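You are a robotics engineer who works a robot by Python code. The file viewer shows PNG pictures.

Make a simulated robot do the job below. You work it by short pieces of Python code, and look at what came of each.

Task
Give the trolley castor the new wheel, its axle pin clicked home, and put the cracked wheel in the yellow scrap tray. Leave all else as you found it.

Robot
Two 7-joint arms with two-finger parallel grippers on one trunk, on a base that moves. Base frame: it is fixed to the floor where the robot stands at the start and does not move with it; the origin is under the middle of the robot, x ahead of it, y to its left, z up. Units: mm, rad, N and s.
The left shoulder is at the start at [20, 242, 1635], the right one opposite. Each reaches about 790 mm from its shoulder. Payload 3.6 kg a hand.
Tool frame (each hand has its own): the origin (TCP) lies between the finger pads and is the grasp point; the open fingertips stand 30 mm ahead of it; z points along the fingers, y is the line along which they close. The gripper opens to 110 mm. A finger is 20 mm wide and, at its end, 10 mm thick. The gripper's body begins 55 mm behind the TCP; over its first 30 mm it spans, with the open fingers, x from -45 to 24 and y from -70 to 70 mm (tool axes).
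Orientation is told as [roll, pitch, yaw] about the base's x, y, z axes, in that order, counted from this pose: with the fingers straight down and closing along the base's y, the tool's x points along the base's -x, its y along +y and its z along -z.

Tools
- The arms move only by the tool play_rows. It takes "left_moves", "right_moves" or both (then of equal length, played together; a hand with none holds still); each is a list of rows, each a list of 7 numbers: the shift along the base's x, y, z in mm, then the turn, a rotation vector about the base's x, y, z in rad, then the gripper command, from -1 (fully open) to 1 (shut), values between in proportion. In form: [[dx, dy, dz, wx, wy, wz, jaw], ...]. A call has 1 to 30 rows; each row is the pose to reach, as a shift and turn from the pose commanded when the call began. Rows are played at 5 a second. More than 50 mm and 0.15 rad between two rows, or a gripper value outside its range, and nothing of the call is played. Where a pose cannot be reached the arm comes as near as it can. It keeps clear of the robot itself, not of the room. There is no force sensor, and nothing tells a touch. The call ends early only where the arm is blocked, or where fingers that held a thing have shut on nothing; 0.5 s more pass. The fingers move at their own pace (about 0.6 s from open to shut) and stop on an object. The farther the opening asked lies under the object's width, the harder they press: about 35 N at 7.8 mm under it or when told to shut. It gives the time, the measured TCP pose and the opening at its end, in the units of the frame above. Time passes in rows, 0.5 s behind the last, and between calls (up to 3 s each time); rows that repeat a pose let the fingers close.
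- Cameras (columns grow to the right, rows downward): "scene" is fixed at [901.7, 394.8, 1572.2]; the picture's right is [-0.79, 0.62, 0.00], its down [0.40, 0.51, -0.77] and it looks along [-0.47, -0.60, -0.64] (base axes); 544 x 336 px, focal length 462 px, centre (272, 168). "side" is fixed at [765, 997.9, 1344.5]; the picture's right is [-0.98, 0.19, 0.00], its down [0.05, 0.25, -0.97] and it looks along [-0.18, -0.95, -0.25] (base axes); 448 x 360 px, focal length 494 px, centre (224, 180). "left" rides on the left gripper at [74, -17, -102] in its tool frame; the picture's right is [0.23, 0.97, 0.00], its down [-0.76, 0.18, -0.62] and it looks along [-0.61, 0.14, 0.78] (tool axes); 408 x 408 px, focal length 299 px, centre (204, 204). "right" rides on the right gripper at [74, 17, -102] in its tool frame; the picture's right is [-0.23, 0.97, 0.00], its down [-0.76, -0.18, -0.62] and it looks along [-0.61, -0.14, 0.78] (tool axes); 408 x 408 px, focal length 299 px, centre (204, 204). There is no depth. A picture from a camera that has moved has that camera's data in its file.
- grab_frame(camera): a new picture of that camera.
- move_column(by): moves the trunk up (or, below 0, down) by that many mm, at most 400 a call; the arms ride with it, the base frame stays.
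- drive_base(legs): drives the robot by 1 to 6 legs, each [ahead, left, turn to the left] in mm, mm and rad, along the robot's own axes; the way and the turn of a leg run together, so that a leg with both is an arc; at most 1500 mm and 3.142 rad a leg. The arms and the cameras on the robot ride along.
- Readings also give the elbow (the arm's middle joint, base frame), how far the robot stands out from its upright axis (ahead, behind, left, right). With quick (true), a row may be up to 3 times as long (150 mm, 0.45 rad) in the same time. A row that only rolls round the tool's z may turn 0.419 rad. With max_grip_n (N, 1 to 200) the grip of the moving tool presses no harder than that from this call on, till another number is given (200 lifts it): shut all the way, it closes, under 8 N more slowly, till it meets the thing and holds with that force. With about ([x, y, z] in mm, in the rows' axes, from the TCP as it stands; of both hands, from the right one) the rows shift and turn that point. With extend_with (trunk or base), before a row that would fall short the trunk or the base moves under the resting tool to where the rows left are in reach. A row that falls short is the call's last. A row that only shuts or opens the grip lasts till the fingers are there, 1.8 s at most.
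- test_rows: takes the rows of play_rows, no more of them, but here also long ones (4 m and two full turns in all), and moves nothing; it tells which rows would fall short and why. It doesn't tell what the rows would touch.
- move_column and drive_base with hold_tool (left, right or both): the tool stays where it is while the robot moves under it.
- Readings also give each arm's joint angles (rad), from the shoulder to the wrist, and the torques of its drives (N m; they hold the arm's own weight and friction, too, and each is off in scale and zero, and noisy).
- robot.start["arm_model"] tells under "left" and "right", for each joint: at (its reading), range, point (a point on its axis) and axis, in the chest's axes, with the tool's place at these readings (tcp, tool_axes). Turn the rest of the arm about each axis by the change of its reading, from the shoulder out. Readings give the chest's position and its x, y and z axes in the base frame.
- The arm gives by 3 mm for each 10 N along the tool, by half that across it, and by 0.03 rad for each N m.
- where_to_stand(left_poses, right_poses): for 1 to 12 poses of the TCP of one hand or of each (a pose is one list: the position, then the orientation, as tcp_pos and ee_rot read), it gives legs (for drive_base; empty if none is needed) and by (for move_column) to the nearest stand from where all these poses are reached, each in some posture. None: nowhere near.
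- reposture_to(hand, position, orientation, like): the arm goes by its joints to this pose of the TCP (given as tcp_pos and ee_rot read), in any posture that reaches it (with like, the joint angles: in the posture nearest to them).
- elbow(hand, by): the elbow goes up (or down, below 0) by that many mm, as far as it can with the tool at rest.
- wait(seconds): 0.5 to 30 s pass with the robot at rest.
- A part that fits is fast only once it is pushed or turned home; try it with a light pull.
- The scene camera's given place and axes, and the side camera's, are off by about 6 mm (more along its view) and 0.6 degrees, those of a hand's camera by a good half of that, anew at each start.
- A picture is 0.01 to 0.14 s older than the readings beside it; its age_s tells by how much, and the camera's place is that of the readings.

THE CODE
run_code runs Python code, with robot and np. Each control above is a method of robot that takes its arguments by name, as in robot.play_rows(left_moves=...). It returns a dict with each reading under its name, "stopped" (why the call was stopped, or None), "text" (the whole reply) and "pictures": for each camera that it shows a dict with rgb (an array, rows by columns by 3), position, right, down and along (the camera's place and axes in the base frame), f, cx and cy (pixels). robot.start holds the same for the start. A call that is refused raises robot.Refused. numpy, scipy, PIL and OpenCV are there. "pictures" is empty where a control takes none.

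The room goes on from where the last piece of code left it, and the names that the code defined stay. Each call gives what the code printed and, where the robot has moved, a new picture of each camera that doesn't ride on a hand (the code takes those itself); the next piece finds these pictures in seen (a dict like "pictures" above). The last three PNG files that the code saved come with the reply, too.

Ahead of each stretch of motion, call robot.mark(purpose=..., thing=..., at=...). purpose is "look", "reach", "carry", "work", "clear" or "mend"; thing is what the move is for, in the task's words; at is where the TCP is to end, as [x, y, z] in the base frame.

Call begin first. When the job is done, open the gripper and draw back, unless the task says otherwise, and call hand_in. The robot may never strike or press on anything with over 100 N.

Request:
begin()

```text
The code runs in /workdir/runs/start0.
time: 0.0
left_tcp_pos: [379.4, 156.8, 1095.6]
left_ee_rot: [0.0, 0.001, -0.001]
left_gripper_width: 110.1
left_joint angles: [0.164, -0.093, -0.157, 1.328, 0.508, -1.822, 0.747]
left_joint torques: [11.68, -3.13, -0.27, 4.04, 0.0, 0.0, 0.06]
left_elbow: [98.1, 206.9, 1333.2]
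right_tcp_pos: [403.4, -250.1, 1129.4]
right_ee_rot: [-0.001, 0.001, 0.0]
right_gripper_width: 110.0
right_joint angles: [0.211, 0.066, -0.054, 1.401, 0.721, -1.969, 0.686]
right_joint torques: [14.28, -0.13, -0.4, 6.9, -0.12, 0.09, 0.02]
right_elbow: [113.1, -260.9, 1337.7]
trunk travel left (down, up): [-748.0, 15.0]
robot x, y, heading: [0.8, 1.6, 0.001]
stands out: [461.0, 291.0, 300.0, 321.0]
chest position: [-0.2, 0.3, 1635.7]
chest axes: [[1.0, 0.0, 0.0001], [0.0, 1.0, 0.0], [-0.0001, 0.0, 1.0]]
at 0 s; pictures: scene, side
```

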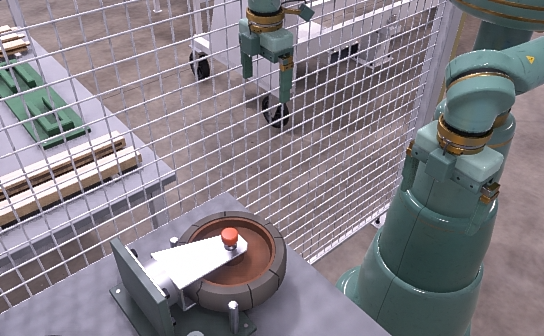

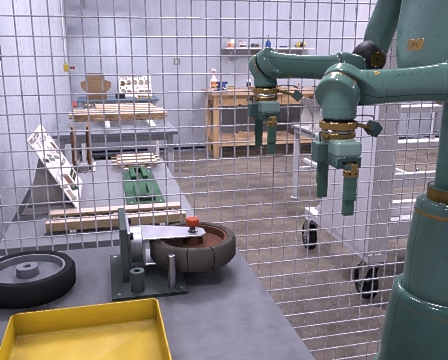

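```python
from PIL import Image
import json
print(robot.start.keys())
print(robot.start['text'])
print(robot.start['arm_model'])
def grab(cam):
    r=robot.grab_frame(camera=cam)
    return r['pictures'][cam]
def save(p,name,s=3,box=None):
    im=Image.fromarray(np.asarray(p['rgb']).astype(np.uint8))
    if box: im=im.crop(box)
    im=im.resize((im.width*s,im.height*s),Image.LANCZOS)
    im.save(name)
P0={c:grab(c) for c in ['scene','side','left','right']}
for c in P0: print(c,{k:v for k,v in P0[c].items() if k!='rgb'})
save(P0['scene'],'scene.png');save(P0['side'],'side.png')
im=np.hstack([P0['left']['rgb'],P0['right']['rgb']])
Image.fromarray(im).resize((1632,816),Image.LANCZOS).save('hands.png')
```

```text
dict_keys(['stopped', 'text', 'time', 'left_tcp_pos', 'left_ee_rot', 'left_gripper_width', 'left_joint angles', 'left_joint torques', 'left_elbow', 'right_tcp_pos', 'right_ee_rot', 'right_gripper_width', 'right_joint angles', 'right_joint torques', 'right_elbow', 'trunk travel left (down, up)', 'robot x, y, heading', 'stands out', 'chest position', 'chest axes', 'pictures', 'arm_model'])
time: 0.0
left_tcp_pos: [379.4, 156.8, 1095.6]
left_ee_rot: [0.0, 0.001, -0.001]
left_gripper_width: 110.1
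left_joint angles: [0.164, -0.093, -0.157, 1.328, 0.508, -1.822, 0.747]
left_joint torques: [11.68, -3.13, -0.27, 4.04, 0.0, 0.0, 0.06]
left_elbow: [98.1, 206.9, 1333.2]
right_tcp_pos: [403.4, -250.1, 1129.4]
right_ee_rot: [-0.001, 0.001, 0.0]
right_gripper_width: 110.0
right_joint angles: [0.211, 0.066, -0.054, 1.401, 0.721, -1.969, 0.686]
right_joint torques: [14.28, -0.13, -0.4, 6.9, -0.12, 0.09, 0.02]
right_elbow: [113.1, -260.9, 1337.7]
trunk travel left (down, up): [-748.0, 15.0]
robot x, y, heading: [0.8, 1.6, 0.001]
stands out: [461.0, 291.0, 300.0, 321.0]
chest position: [-0.2, 0.3, 1635.7]
chest axes: [[1.0, 0.0, 0.0001], [0.0, 1.0, 0.0], [-0.0001, 0.0, 1.0]]
{'left': {'at': [0.16476, -0.09198, -0.15708, 1.32854, 0.50824, -1.8216, 0.74683], 'range': [[-1.15192, 2.96706], [-0.40143, 2.56563], [-2.56563, 2.56563], [0.03491, 2.51327], [-2.86234, 2.86234], [-2.86234, 2.86234], [-3.00197, 3.00197]], 'point': [[19.5, 173.8, 0.2], [19.5, 241.8, 0.2], [34.8, 233.2, -91.7], [98.9, 208.6, -301.1], [187.3, 191.1, -336.0], [379.8, 157.2, -348.7], [379.7, 157.2, -403.7]], 'axis': [[0.0, -1.0, 0.0], [0.9864, 0.0, 0.1642], [-0.1635, 0.092, 0.9822], [-0.1691, -0.9835, 0.0639], [-0.9828, 0.1732, 0.0644], [-0.5882, -0.6355, 0.5002], [0.0002, -0.0002, 1.0]], 'slides': [False, False, False, False, False, False, False], 'tcp': [379.7, 157.2, -538.7], 'tool_axes': [[-1.0, 0.0001, 0.0002], [0.0001, 1.0, 0.0002], [-0.0002, 0.0002, -1.0]]}, 'right': {'at': [0.21188, 0.06667, -0.05376, 1.4022, 0.72152, -1.96838, 0.68679], 'range': [[-1.15192, 2.96706], [-0.40143, 2.56563], [-2.56563, 2.56563], [0.03491, 2.51327], [-2.86234, 2.86234], [-2.86234, 2.86234], [-3.00197, 3.00197]], 'point': [[19.5, -173.6, 0.3], [19.5, -241.6, 0.3], [39.2, -247.9, -91.0], [113.6, -260.9, -298.0], [206.8, -259.2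, -323.4], [402.3, -251.1, -315.5], [402.3, -251.1, -370.5]], 'axis': [[0.0, -1.0, 0.0], [-0.9776, 0.0, -0.2106], [0.2101, -0.0667, -0.9754], [0.0385, -0.9963, 0.0764], [0.9983, 0.0416, 0.0401], [0.549, -0.6697, -0.5001], [0.0, -0.0001, -1.0]], 'slides': [False, False, False, False, False, False, False], 'tcp': [402.3, -251.1, -505.5], 'tool_axes': [[-1.0, 0.0, 0.0], [0.0, 1.0, -0.0001], [0.0, -0.0001, -1.0]]}}
scene {'position': array([ 901.7,  394.8, 1572.2]), 'right': array([-0.7882,  0.6154,  0.    ]), 'down': array([ 0.3956,  0.5067, -0.766 ]), 'along': array([-0.4714, -0.6038, -0.6429]), 'f': 461.6, 'cx': 272.0, 'cy': 168.0, 'age_s': 0.113}
side {'position': array([ 765. ,  997.9, 1344.5]), 'right': array([-0.9816,  0.1909,  0.    ]), 'down': array([ 0.0486,  0.2498, -0.9671]), 'along': array([-0.1847, -0.9493, -0.2545]), 'f': 494.5, 'cx': 224.0, 'cy': 180.0, 'age_s': 0.122}
left {'position': array([ 307.4,  139.4, 1197.3]), 'right': array([-0.2281,  0.9737,  0.0018]), 'down': array([0.7617, 0.1774, 0.6232]), 'along': array([ 0.6064,  0.1435, -0.7821]), 'f': 298.8, 'cx': 204.0, 'cy': 204.0, 'age_s': 0.134}
right {'position': array([ 331.1, -234.6, 1229.6]), 'right': array([2.263e-01, 9.740e-01, 9.000e-04]), 'down': array([ 0.7615, -0.1775,  0.6234]), 'along': array([ 0.6074, -0.1403, -0.7819]), 'f': 298.8, 'cx': 204.0, 'cy': 204.0, 'age_s': 0.124}
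at 0 s; pictures: scene.png, side.png, hands.png
```

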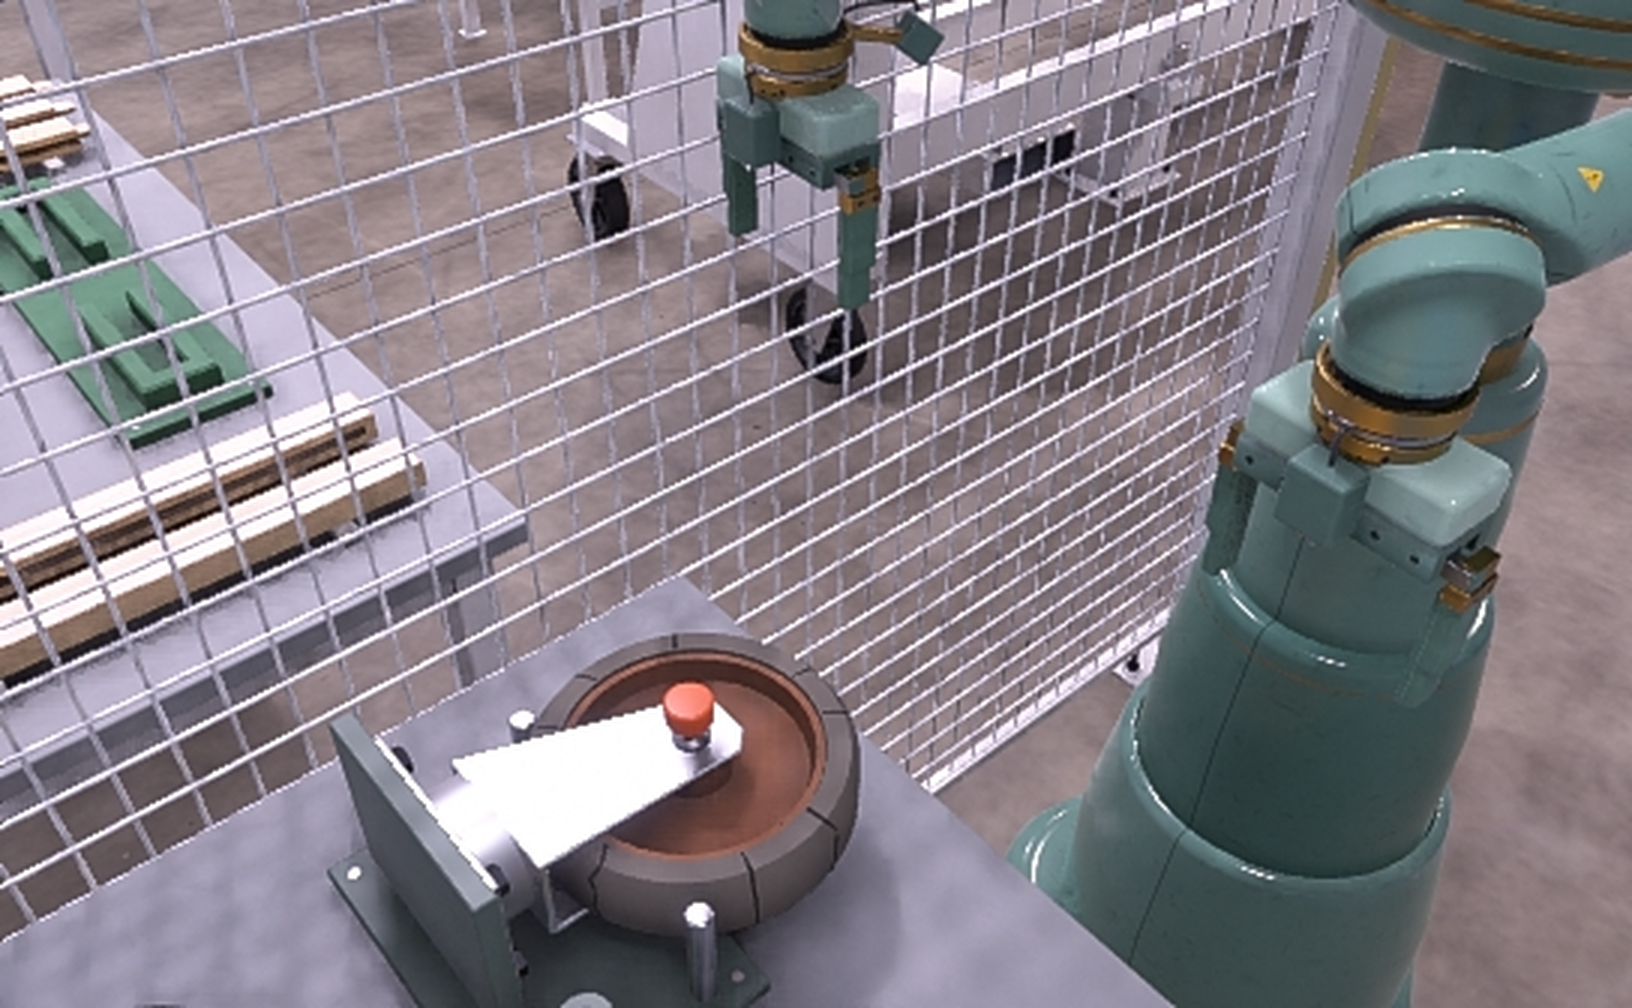

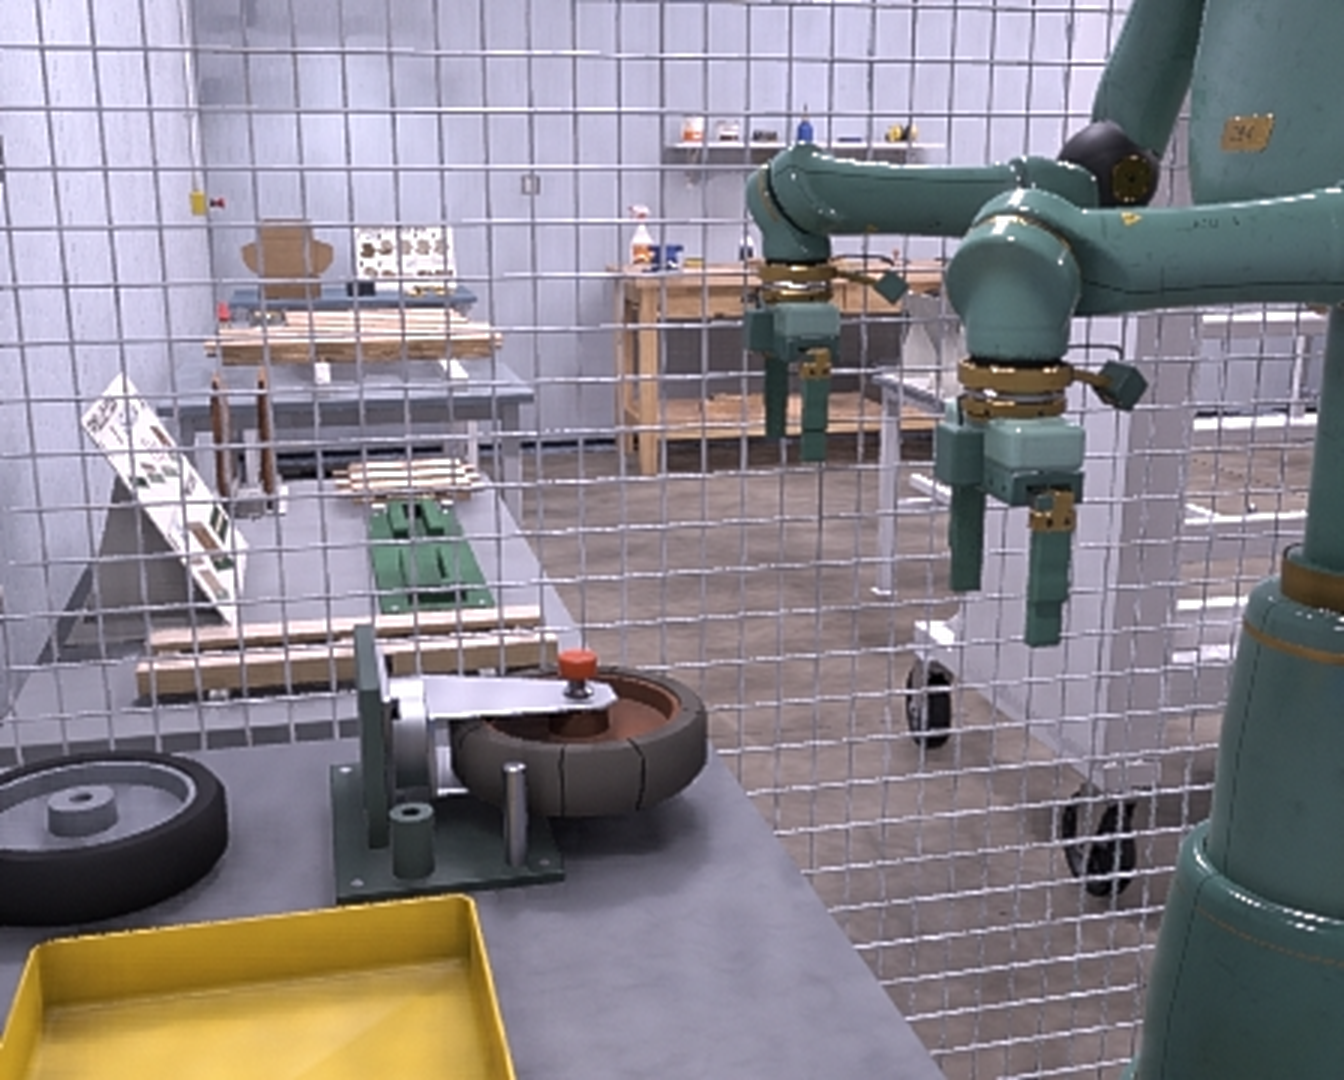

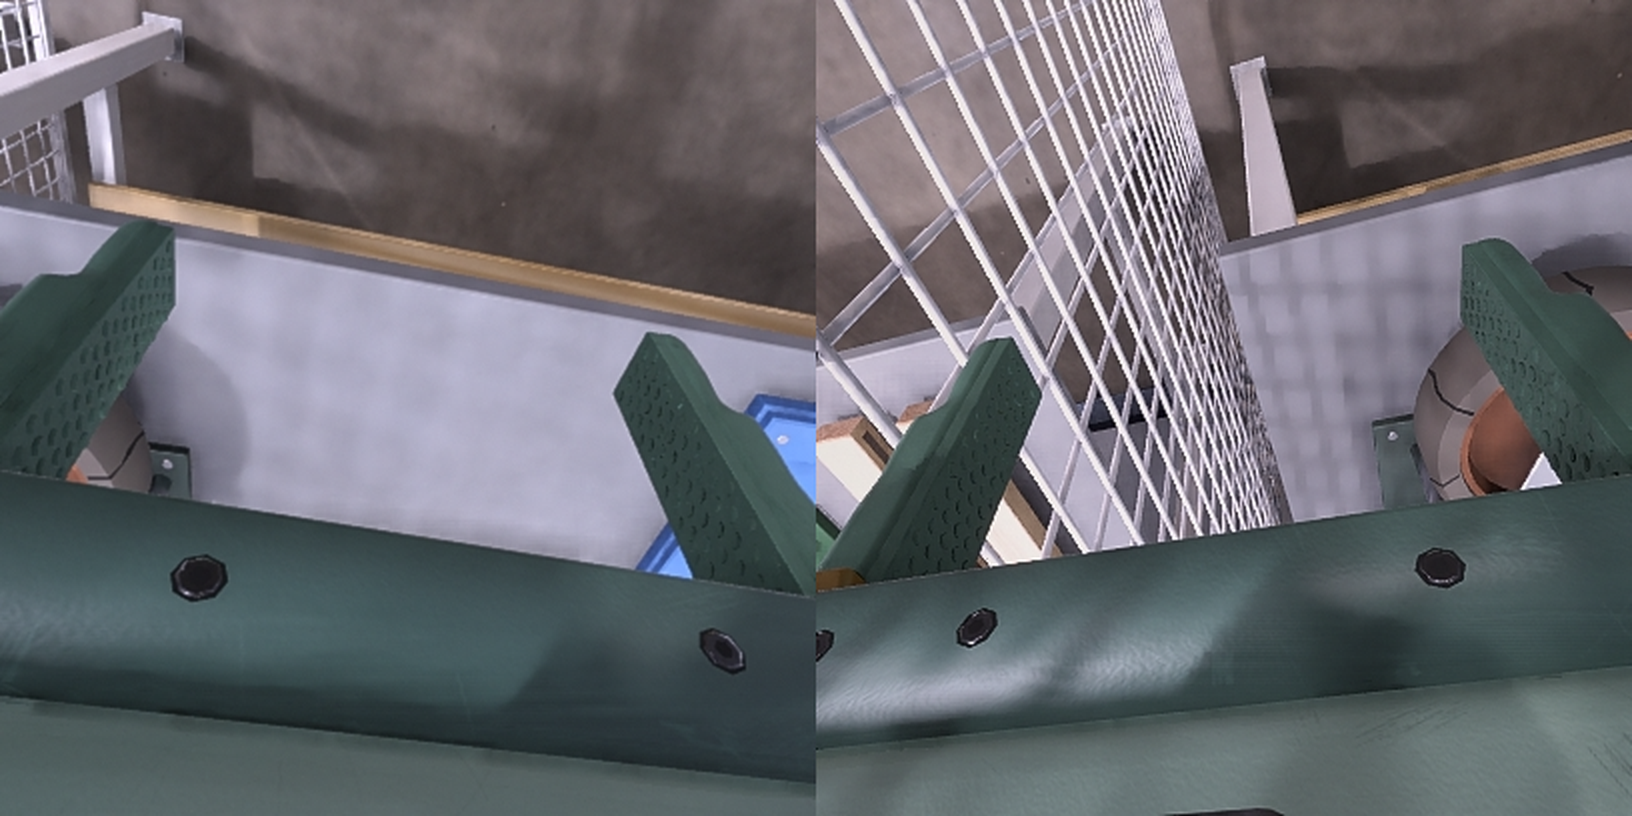

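```python
def avg(cam,n=8):
    ps=[grab(cam) for _ in range(n)]
    p=dict(ps[-1]); p['rgb']=np.mean([q['rgb'].astype(float) for q in ps],0).round().astype(np.uint8)
    return p
from PIL import ImageDraw
def zoom(p,name,box,s=8,grid=10,pts=None,gamma=1.0):
    a=np.asarray(p['rgb']).astype(float)
    a=(255*(a/255)**gamma).astype(np.uint8)
    im=Image.fromarray(a).crop(box)
    im=im.resize((im.width*s,im.height*s),Image.BICUBIC)
    d=ImageDraw.Draw(im)
    if grid:
        for x in range((box[0]//grid+1)*grid,box[2],grid):
            X=(x-box[0])*s; d.line([X,0,X,8],fill=(255,255,0)); d.text((X+2,8),str(x),fill=(255,255,0))
        for y in range((box[1]//grid+1)*grid,box[3],grid):
            Y=(y-box[1])*s; d.line([0,Y,8,Y],fill=(255,255,0)); d.text((10,Y-4),str(y),fill=(255,255,0))
    if pts is not None:
        for u,v in pts:
            X=(u-box[0])*s;Y=(v-box[1])*s
            d.ellipse([X-1.5,Y-1.5,X+1.5,Y+1.5],fill=(0,255,0))
    im.save(name)
A0={c:avg(c) for c in ['scene','side','left','right']}
zoom(A0['scene'],'a.png',(100,196,300,336),8)
zoom(A0['side'],'b.png',(95,195,255,315),10)
zoom(A0['side'],'c.png',(0,230,180,360),8,gamma=0.7)
```

```text
at 0 s; pictures: a.png, b.png, c.png
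```

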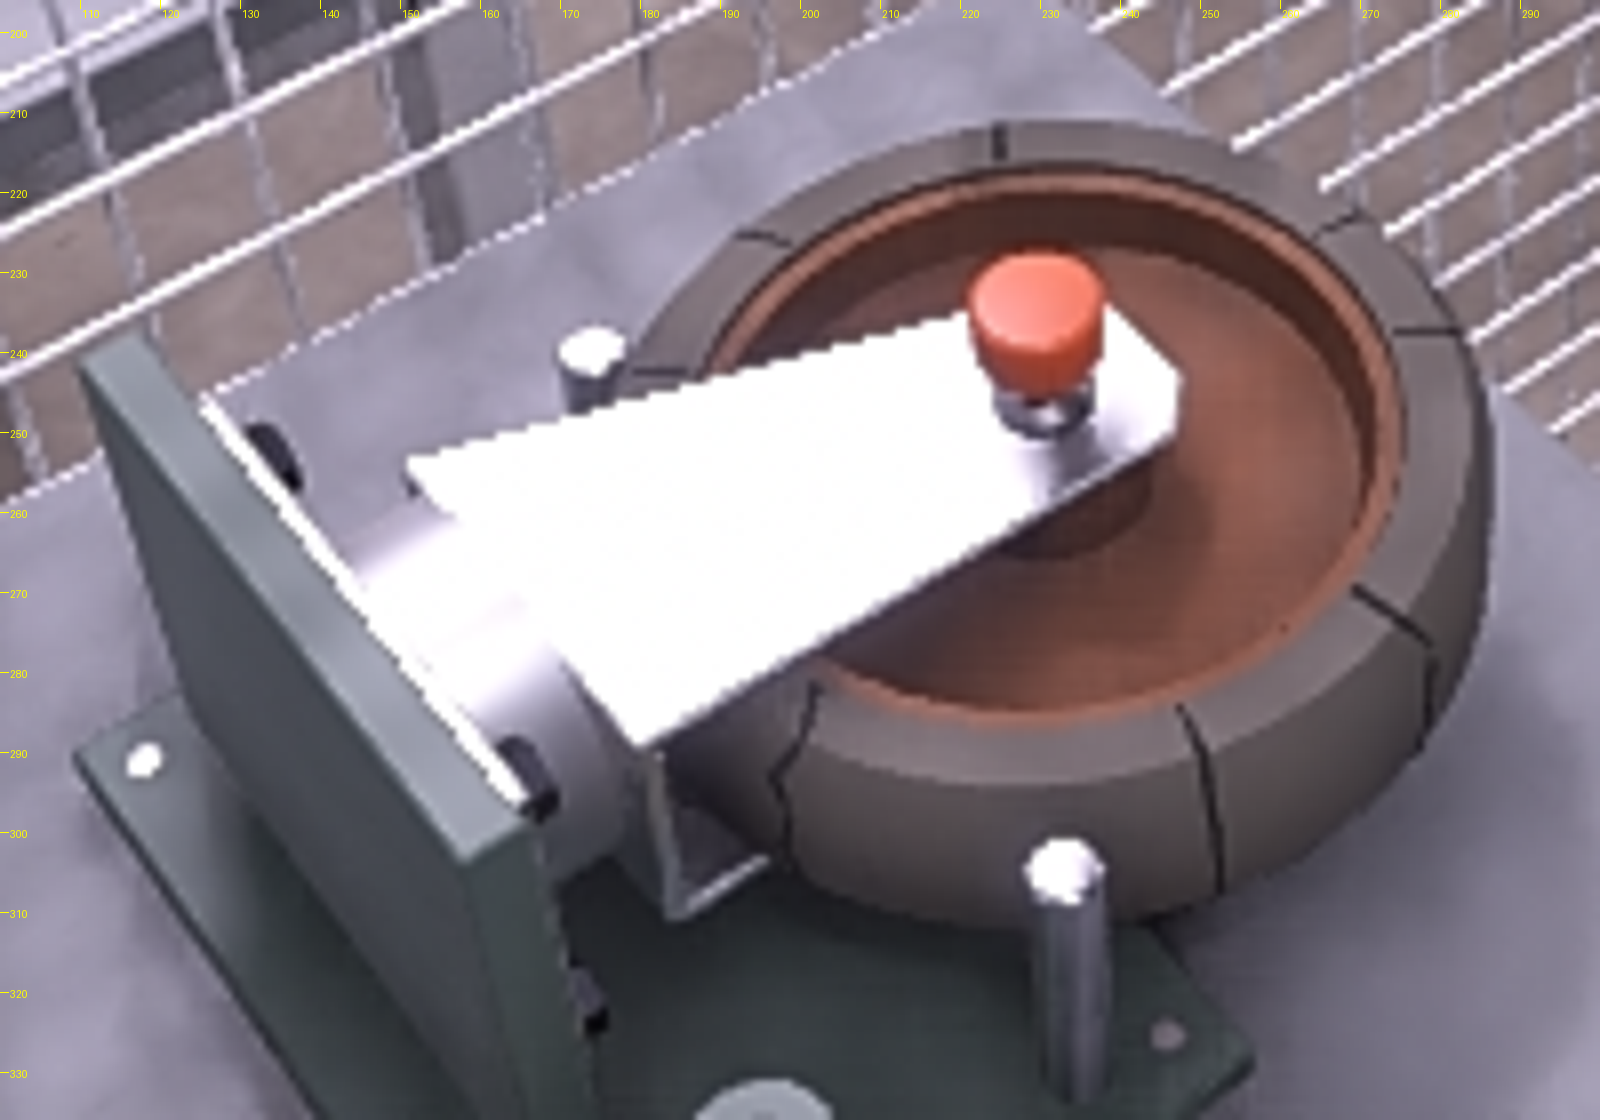

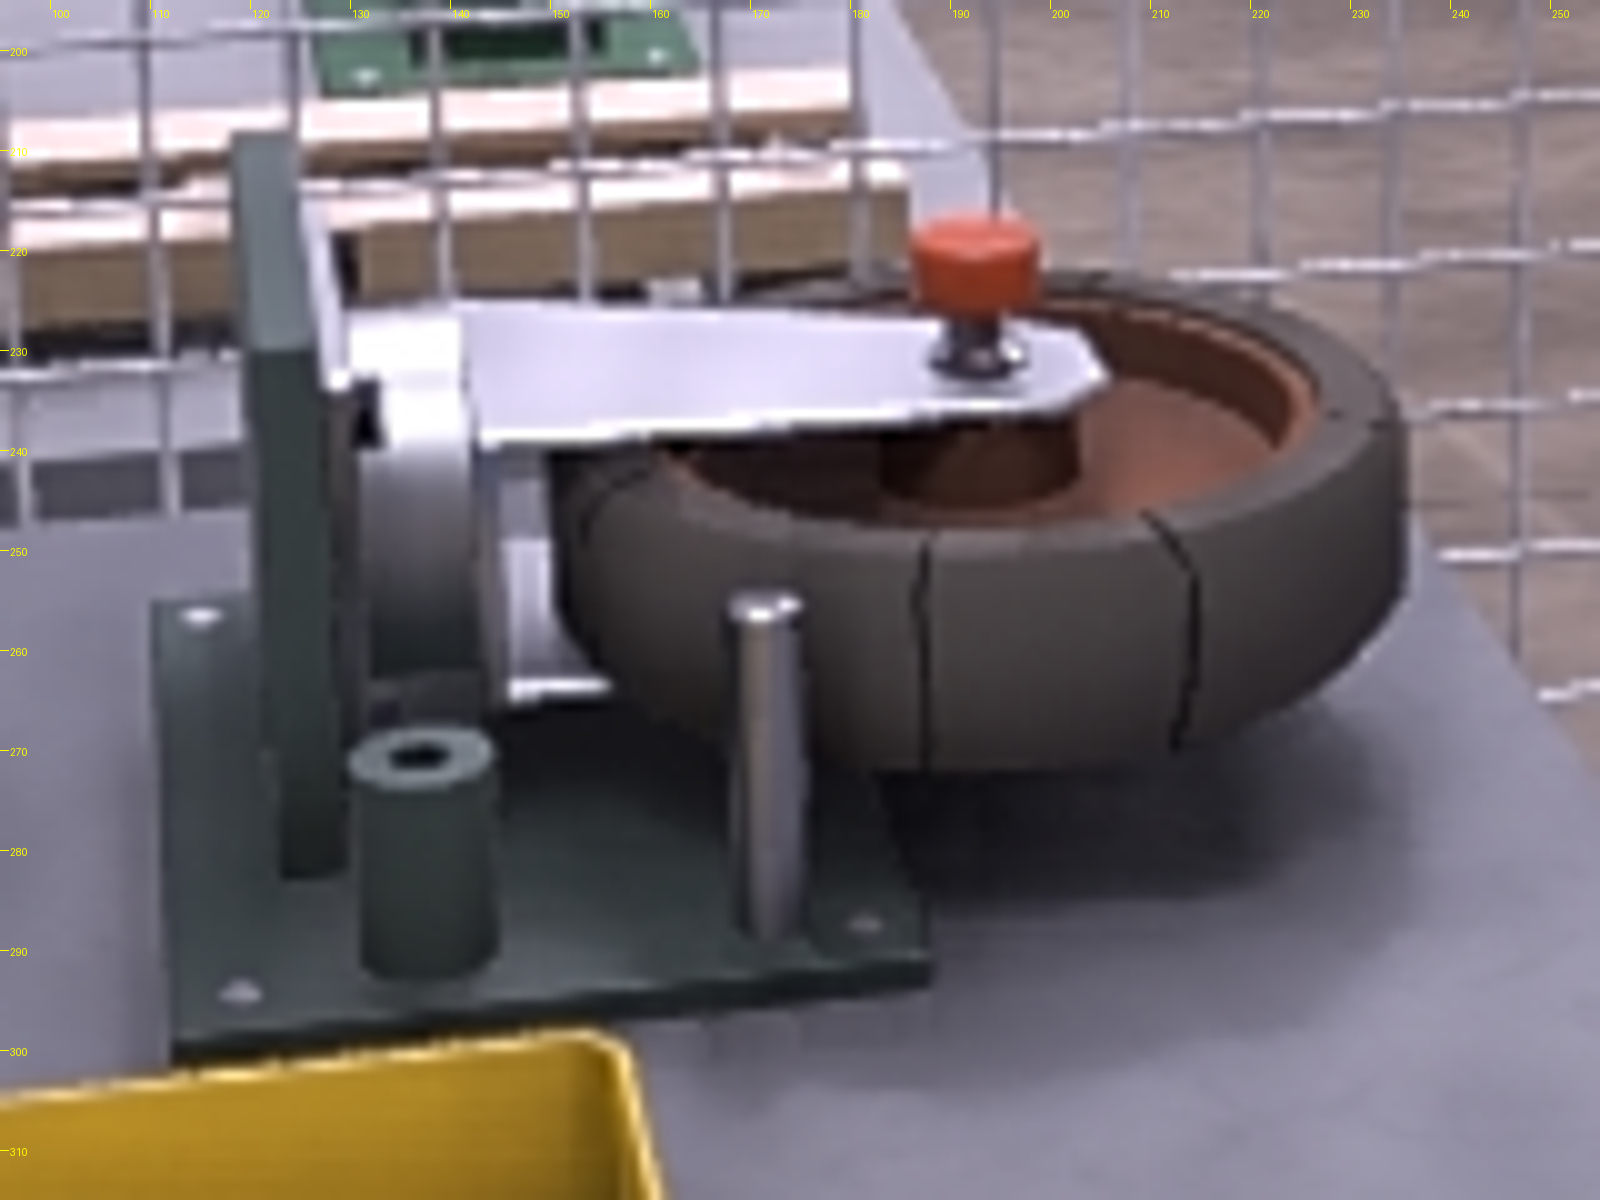

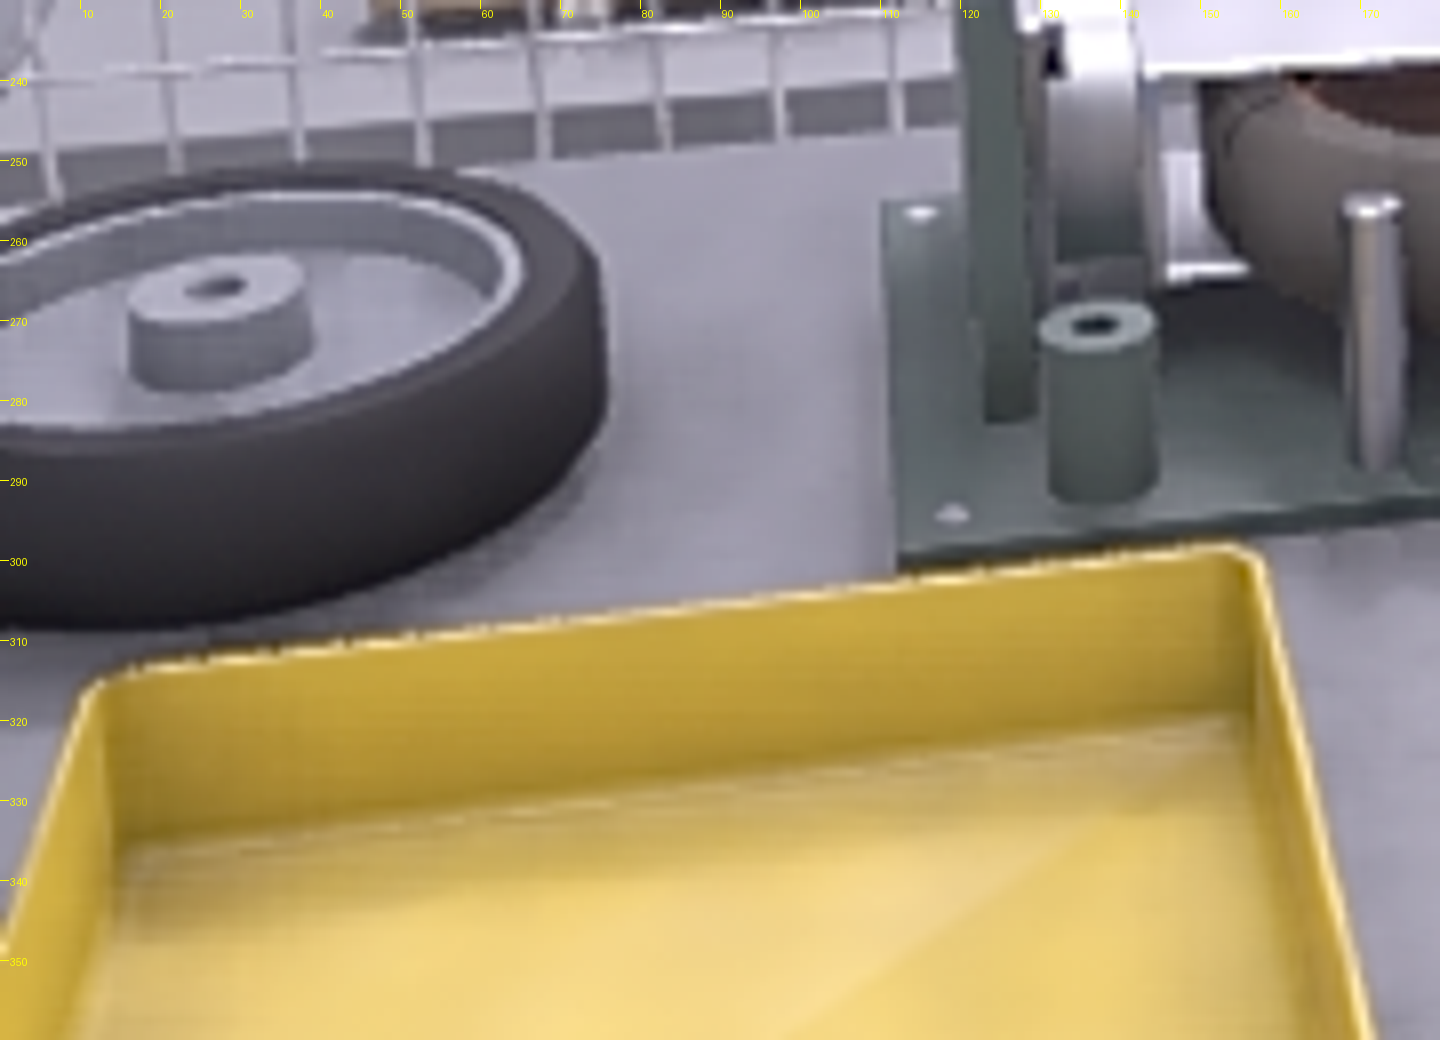

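```python
np.set_printoptions(precision=2,suppress=True,linewidth=160)
def ray(p,u,v):
    d=np.array(p['along'])+np.array(p['right'])*(u-p['cx'])/p['f']+np.array(p['down'])*(v-p['cy'])/p['f']
    return np.array(p['position'],float),d/np.linalg.norm(d)
def proj(p,X):
    d=np.asarray(X,float)-np.array(p['position'])
    z=d@np.array(p['along'])
    return np.stack([p['cx']+p['f']*(d@np.array(p['right']))/z,p['cy']+p['f']*(d@np.array(p['down']))/z],-1)
def tri(obs):
    A=np.zeros((3,3));b=np.zeros(3);rs=[]
    for p,u,v in obs:
        o,d=ray(p,u,v);M=np.eye(3)-np.outer(d,d);A+=M;b+=M@o;rs.append((o,M))
    X=np.linalg.solve(A,b)
    return X,[round(float(np.linalg.norm(M@(X-o))),1) for o,M in rs]
def onz(p,u,v,z):
    o,d=ray(p,u,v);return o+d*(z-o[2])/d[2]
sc=lambda X,Y:(A0['scene'],100+X/8,196+Y/8)
sd=lambda X,Y:(A0['side'],95+X/10,195+Y/10)
F={'knobtop':[sc(1037,298),sd(975,233)],
'post_near':[sc(1064,868),sd(764,604)],
'post_far':[sc(592,350),sd(675,288)],
'holder':[sc(765,1125),sd(421,756)],
'screw_near_front':[sc(1167,1035),sd(865,922)],
'screw_far_back':[sc(143,760),sd(199,615)],
'plate_top_near_back':[sc(466,862),sd(243,350)],
'plate_top_far_back':[sc(78,366),sd(232,135)],
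'fork_near_back':[sc(638,745),sd(477,437)],
'fork_far_back':[sc(405,460),sd(455,302)],
'fork_tip_near':[sc(1178,378),sd(1108,368)],
'base_near_front':[sc(1255,1055),sd(930,955)],
'base_far_back':[sc(73,755),sd(152,602)],
}
for k,o in F.items(): print(k,*tri(o))
zoom(A0['right'],'a.png',(260,100,408,270),7)
zoom(A0['left'],'b.png',(0,130,140,270),7)
zoom(A0['scene'],'c.png',(0,286,120,336),10)
```

```text
knobtop [628.36 -76.79 969.55] [1.8, 1.8]
post_near [687.28  16.31 921.32] [1.0, 1.0]
post_far [ 695.63 -158.18  930.32] [1.7, 1.7]
holder [759.13  11.05 890.71] [2.5, 2.5]
screw_near_front [668.3   21.52 847.56] [0.6, 0.6]
screw_far_back [ 813.54 -185.95  842.5 ] [0.4, 0.4]
plate_top_near_back [792.66 -23.82 971.96] [2.1, 2.1]
plate_top_far_back [ 798.63 -189.29  967.22] [0.6, 0.6]
fork_near_back [744.68 -51.64 937.3 ] [1.0, 1.0]
fork_far_back [ 747.01 -151.63  933.57] [0.6, 0.6]
fork_tip_near [601.29 -62.07 939.14] [0.2, 0.2]
base_near_front [655.83  36.48 846.16] [0.8, 0.8]
base_far_back [ 825.6  -197.88  841.88] [0.2, 0.2]
at 0 s; pictures: a.png, b.png, c.png
```

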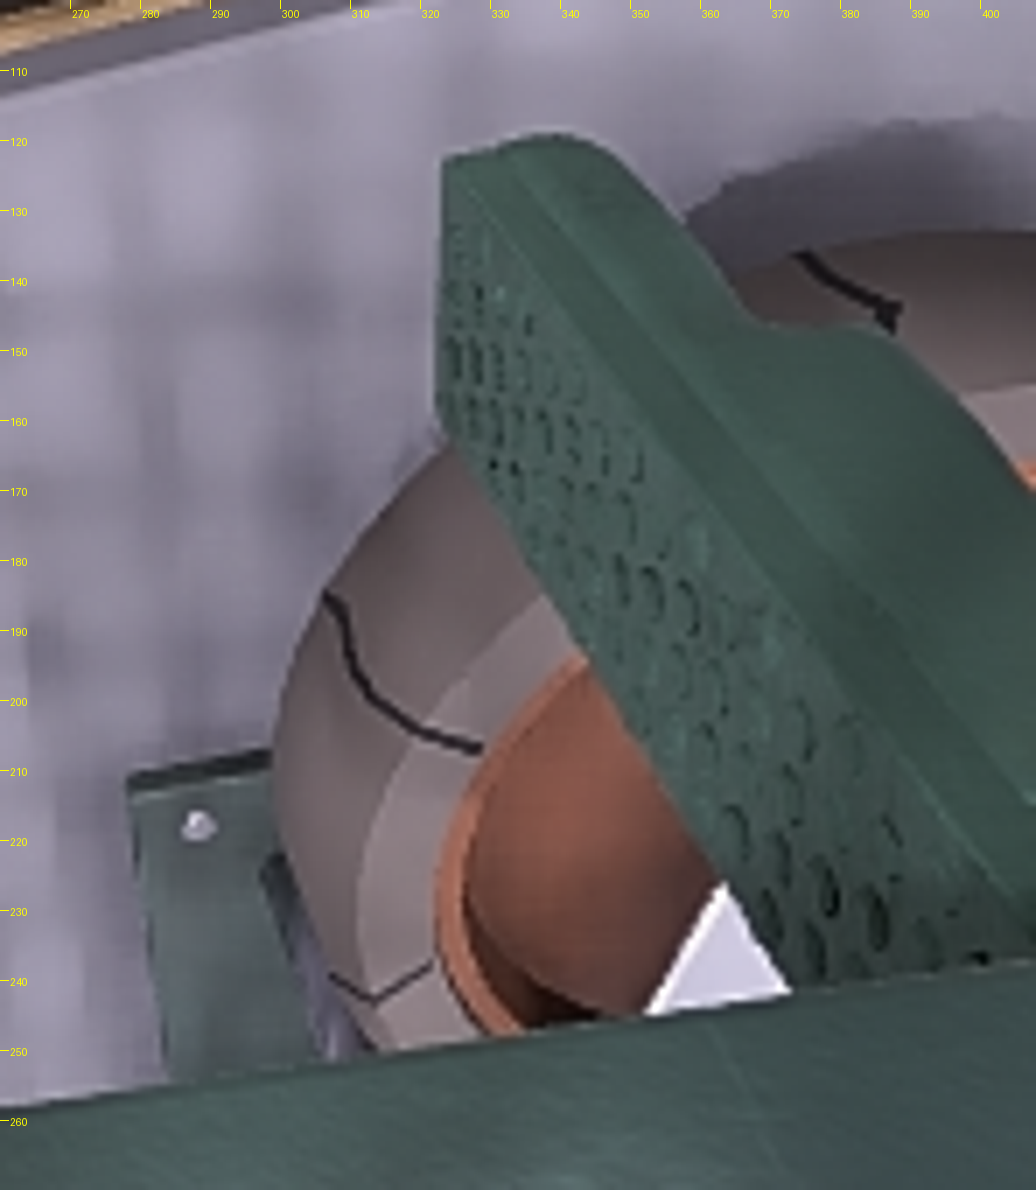

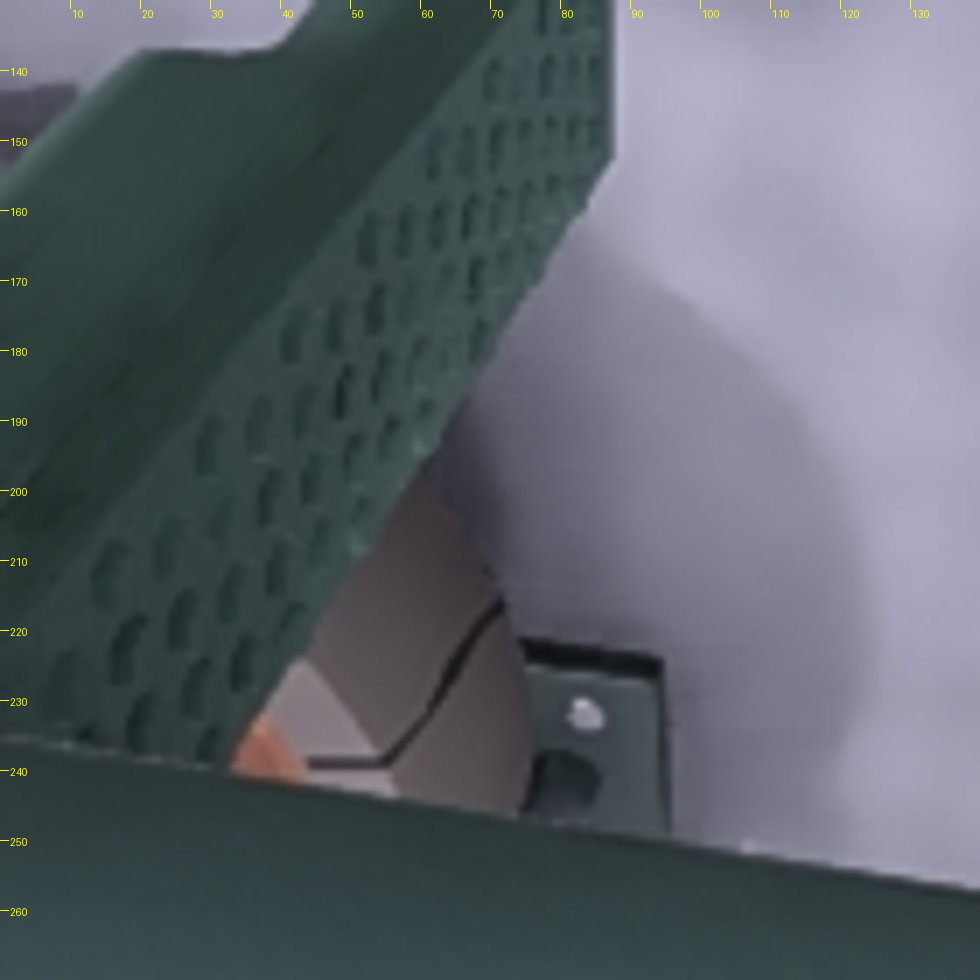

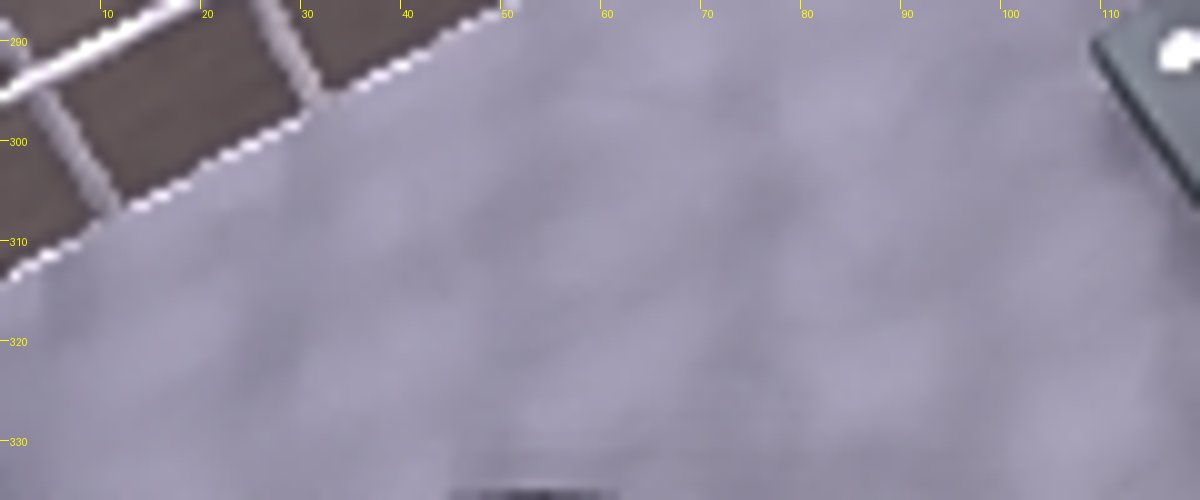

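```python
S=A0['side'];C=A0['scene'];L=A0['left'];R=A0['right']
print('screw nf',tri([sc(1167,1035),sd(865,922),(L,585/7,130+713/7)]))
print('corner nf',tri([sc(1255,1055),sd(930,955),(L,663/7,130+678/7)]))
print('screw ff',onz(R,260+198/7,100+825/7,846),onz(R,260+130/7,100+795/7,845))
print('screw nb',onz(S,*sd(241,992)[1:],846),onz(S,*sd(172,1043)[1:],845))
for zt in (830,837):
    print('zt',zt)
    print('table corner',onz(C,226,192,zt),'front edge',onz(C,390,335,zt),'right edge',onz(C,0,314,zt))
    print('side front edge',onz(S,313,359,zt),onz(S,240,252,zt),'right',onz(S,80,249.3,zt))
    print('left cam front edge',onz(L,0,103,zt),onz(L,407,178,zt))
    print('right cam front edge',onz(R,203,128,zt),onz(R,407,77,zt))
    print('blue',onz(L,378,198,zt+15),onz(L,320,285,zt+15))
c2=lambda X,Y:(X/8,230+Y/8)
for z in (885,890,895):
    print(z,'new hub',onz(S,*c2(215,287),z),'hub l/r',onz(S,*c2(128,298),z),onz(S,*c2(305,275),z))
    print('rim far/near/right',onz(S,*c2(300,161),z-3),onz(S,*c2(80,452),z-3),onz(S,*c2(585,250),z-3), 'scene edge',onz(C,53.5,335,z-3))
for z in (875,885):
    print('tray',onz(S,*c2(90,680),z),onz(S,*c2(1255,548),z),onz(S,*c2(1375,1040),z),onz(S,*c2(0,950),z))
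print('tray floor',onz(S,*c2(120,845),839),onz(S,*c2(1255,710),839))
```

```text
screw nf (array([670.42,  27.91, 853.48]), [3.1, 2.7, 2.0])
corner nf (array([657.92,  43.52, 852.  ]), [3.9, 2.3, 2.5])
screw ff [ 691.16 -170.28  846.  ] [ 678.62 -185.57  845.  ]
screw nb [801.26  25.5  846.  ] [815.12  43.38 845.  ]
zt 830
table corner [ 496.98 -299.63  830.  ] front edge [474.33 182.5  830.  ] right edge [1000.79 -281.15  830.  ]
side front edge [472.44 296.22 830.  ] [ 492.49 -182.24  830.  ] right [ 907.41 -281.5   830.  ]
left cam front edge [493.88 -75.38 830.  ] [476.8  486.68 830.  ]
right cam front edge [ 506.56 -276.42  830.  ] [498.19  -6.64 830.  ]
blue [510.85 453.25 845.  ] [724.05 467.05 845.  ]
zt 837
table corner [ 500.8  -293.08  837.  ] front edge [478.36 184.5  837.  ] right edge [ 999.85 -274.77  837.  ]
side front edge [476.42 305.77 837.  ] [ 496.19 -166.19  837.  ] right [ 905.47 -264.09  837.  ]
left cam front edge [490.33 -71.29 837.  ] [473.57 480.06 837.  ]
right cam front edge [ 503.49 -275.68  837.  ] [495.26 -10.63 837.  ]
blue [506.81 447.01 852.  ] [715.77 460.53 852.  ]
885 new hub [998.9  -70.25 885.  ] hub l/r [1020.9   -67.28  885.  ] [975.92 -73.8  885.  ]
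rim far/near/right [ 992.21 -166.34  882.  ] [1015.41   20.38  882.  ] [902.36 -83.39 882.  ] scene edge [ 935.32 -139.18  882.  ]
890 new hub [996.36 -58.63 890.  ] hub l/r [1018.12  -55.69  890.  ] [973.62 -62.13 890.  ]
rim far/near/right [ 989.75 -153.75  887.  ] [1012.7    30.95  887.  ] [900.87 -71.7  887.  ] scene edge [ 935.08 -135.31  887.  ]
895 new hub [993.81 -47.01 895.  ] hub l/r [1015.33  -44.1   895.  ] [971.33 -50.47 895.  ]
rim far/near/right [ 987.3  -141.16  892.  ] [1010.     41.52  892.  ] [899.39 -60.01 892.  ] scene edge [ 934.84 -131.44  892.  ]
tray [992.17 125.73 875.  ] [726.56 114.08 875.  ] [715.82 317.88 875.  ] [987.12 234.42 875.  ]
tray [987.33 144.31 885.  ] [727.38 132.91 885.  ] [716.86 332.36 885.  ] [982.38 250.68 885.  ]
tray floor [987.03 137.36 839.  ] [728.65 127.81 839.  ]
at 0 s; pictures: none, as the robot has not moved
```

```python
print('fence post foot',onz(C,1133/3,668/3,0), 'fence bottom',onz(C,935/3,790/3,100),onz(C,1100/3,670/3,100),onz(C,935/3,790/3,150),onz(C,1100/3,670/3,150))
print('table leg foot R',onz(R,(1248-816)/2,66/2,0),'L',onz(L,168/2,38/2,0))
def wts(**k):
    try:
        r=robot.where_to_stand(**k); print(r['text'])
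    except Exception as e: print('ERR',e)
pin=[628,-77,985,0,0,0]; old=[540,-85,940,0,0,0]; new=[908,-58,900,0,0,0]; tray=[770,270,910,0,0,0]
for nm,p in dict(pin=pin,old=old,new=new,tray=tray).items():
    print(nm,'L');wts(left_poses=[p]); print(nm,'R');wts(right_poses=[p])
print('all L');wts(left_poses=[pin,old,new,tray])
print('all R');wts(right_poses=[pin,old,new,tray])
print('mix');wts(left_poses=[old,new,tray],right_poses=[pin])
print('mix2');wts(left_poses=[old,tray,pin],right_poses=[old,new])
```

```text
fence post foot [-394.82 -468.69    0.  ] fence bottom [  61.07 -425.32  100.  ] [-271.75 -440.47  100.  ] [  89.62 -397.47  150.  ] [-231.89 -412.1   150.  ]
table leg foot R [ 526.23 -234.17    0.  ] L [ 539.35 -226.73    0.  ]
pin L
legs: [[225.0, -75.0, 0.0]]
by: -300.0
pin R
legs: [[150.0, 75.0, 0.0]]
by: -300.0
old L
legs: [[150.0, -75.0, 0.0]]
by: -300.0
old R
legs: []
by: -500.0
new L
legs: [[225.0, -75.0, 0.0], [0.0, 0.0, -0.524]]
by: -600.0
new R
legs: [[300.0, 75.0, 0.0], [0.0, 0.0, 0.262]]
by: -500.0
tray L
legs: [[225.0, 0.0, 0.0]]
by: -500.0
tray R
legs: [[300.0, 300.0, 0.0]]
by: -400.0
all L
legs: [[225.0, 0.0, 0.0], [0.0, 0.0, -0.524]]
by: -600.0
all R
legs: [[375.0, 375.0, 0.0], [0.0, 0.0, 0.262]]
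by: -400.0
mix
legs: [[225.0, 0.0, 0.0], [0.0, 0.0, -0.524]]
by: -600.0
mix2
legs: [[225.0, -75.0, 0.0], [0.0, 0.0, 0.262]]
by: -600.0
at 0 s; pictures: scene, side
```

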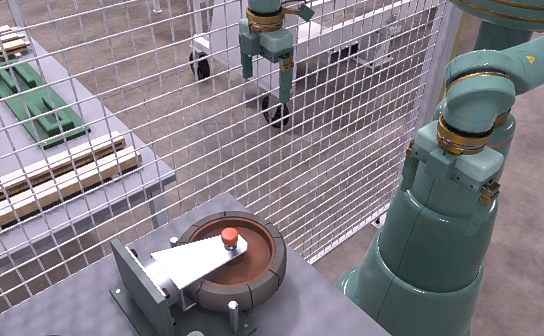

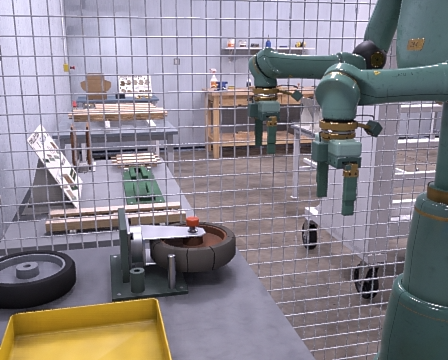

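```python
def axisdist(p,u,v):
    o,d=ray(p,u,v); t=-(o[:2]@d[:2])/(d[:2]@d[:2]); X=o+d*t
    return round(float(np.hypot(*X[:2]))),round(float(X[2]))
print('side outline (r,z)',[axisdist(S,u/3,v/3) for u,v in [(1137,1075),(1160,950),(1183,850),(1213,820),(1243,610),(1283,570),(1307,530),(1330,320),(1192,190),(1195,100),(1203,10)]])
print('scene outline',[axisdist(C,u/3,v/3) for u,v in [(1008,860),(1030,820),(1073,880),(1135,700),(1205,560),(1310,320),(1352,5),(1440,70),(1447,830),(1410,1000),(1495,640),(1545,380)]])
for z in (150,200,250,300,400): print(z,onz(C,1008/3,860/3,z),onz(C,1075/3,800/3,z),onz(C,1070/3,915/3,z),'wood',onz(L,45,92,z),onz(L,407,158,z))
from scipy.spatial.transform import Rotation as Rot
AM=robot.start['arm_model']
def fk(h,q):
    m=AM[h];Rm=np.eye(3);t=np.zeros(3);pts=[]
    for i in range(7):
        a=np.array(m['axis'][i]);a=a/np.linalg.norm(a);p=np.array(m['point'][i])
        pts.append(Rm@p+t)
        Ri=Rot.from_rotvec(a*(q[i]-m['at'][i])).as_matrix()
        t=Rm@(p-Ri@p)+t;Rm=Rm@Ri
    return Rm@np.array(m['tcp'])+t,Rm@np.array(m['tool_axes']).T,np.array(pts)
for h in AM:
    print(h,*fk(h,np.zeros(7)),sep='\n')
zoom(C,'a.png',(320,0,544,336),4,20,gamma=0.7)
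zoom(R,'b.png',(0,0,408,300),4,20,gamma=0.8)
```

```text
side outline (r,z) [(148, 534), (138, 662), (127, 760), (106, 791), (99, 979), (72, 1016), (58, 1050), (58, 1217), (167, 1314), (170, 1381), (170, 1446)]
scene outline [(261, 279), (244, 351), (187, 246), (163, 550), (130, 742), (97, 998), (123, 1237), (58, 1201), (140, 524), (176, 278), (112, 753), (72, 995)]
150 [  90.56 -262.63  150.  ] [ -40.27 -275.89  150.  ] [  86.93 -161.73  150.  ] wood [ 763.   -315.03  150.  ] [ 706.54 1068.32  150.  ]
200 [ 119.08 -239.51  200.  ] [  -7.15 -252.31  200.  ] [ 115.57 -142.16  200.  ] wood [ 741.25 -293.33  200.  ] [ 687.49 1023.97  200.  ]
250 [ 147.6 -216.4  250. ] [  25.96 -228.73  250.  ] [ 144.22 -122.59  250.  ] wood [ 719.5  -271.64  250.  ] [668.43 979.62 250.  ]
300 [ 176.11 -193.29  300.  ] [  59.08 -205.15  300.  ] [ 172.86 -103.03  300.  ] wood [ 697.75 -249.94  300.  ] [649.38 935.27 300.  ]
400 [ 233.15 -147.06  400.  ] [ 125.31 -157.99  400.  ] [230.15 -63.9  400.  ] wood [ 654.24 -206.55  400.  ] [611.26 846.58 400.  ]
left
[  19.69  241.69 -789.82]
[[-1. -0.  0.]
 [-0.  1. -0.]
 [-0. -0. -1.]]
[[  19.5   173.8     0.2 ]
 [  19.5   241.8     0.2 ]
 [  19.52  241.79  -93.36]
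 [  48.76  241.8  -311.78]
 [  19.69  241.76 -403.94]
 [  19.67  241.8  -599.82]
 [  19.63  241.73 -654.82]]
right
[  19.79 -241.67 -789.64]
[[-1. -0.  0.]
 [-0.  1. -0.]
 [-0. -0. -1.]]
[[  19.5  -173.6     0.3 ]
 [  19.5  -241.6     0.3 ]
 [  19.56 -241.66  -93.31]
 [  48.81 -241.68 -311.71]
 [  19.63 -241.64 -403.81]
 [  19.74 -241.67 -599.64]
 [  19.75 -241.67 -654.64]]
at 0 s; pictures: a.png, b.png
```

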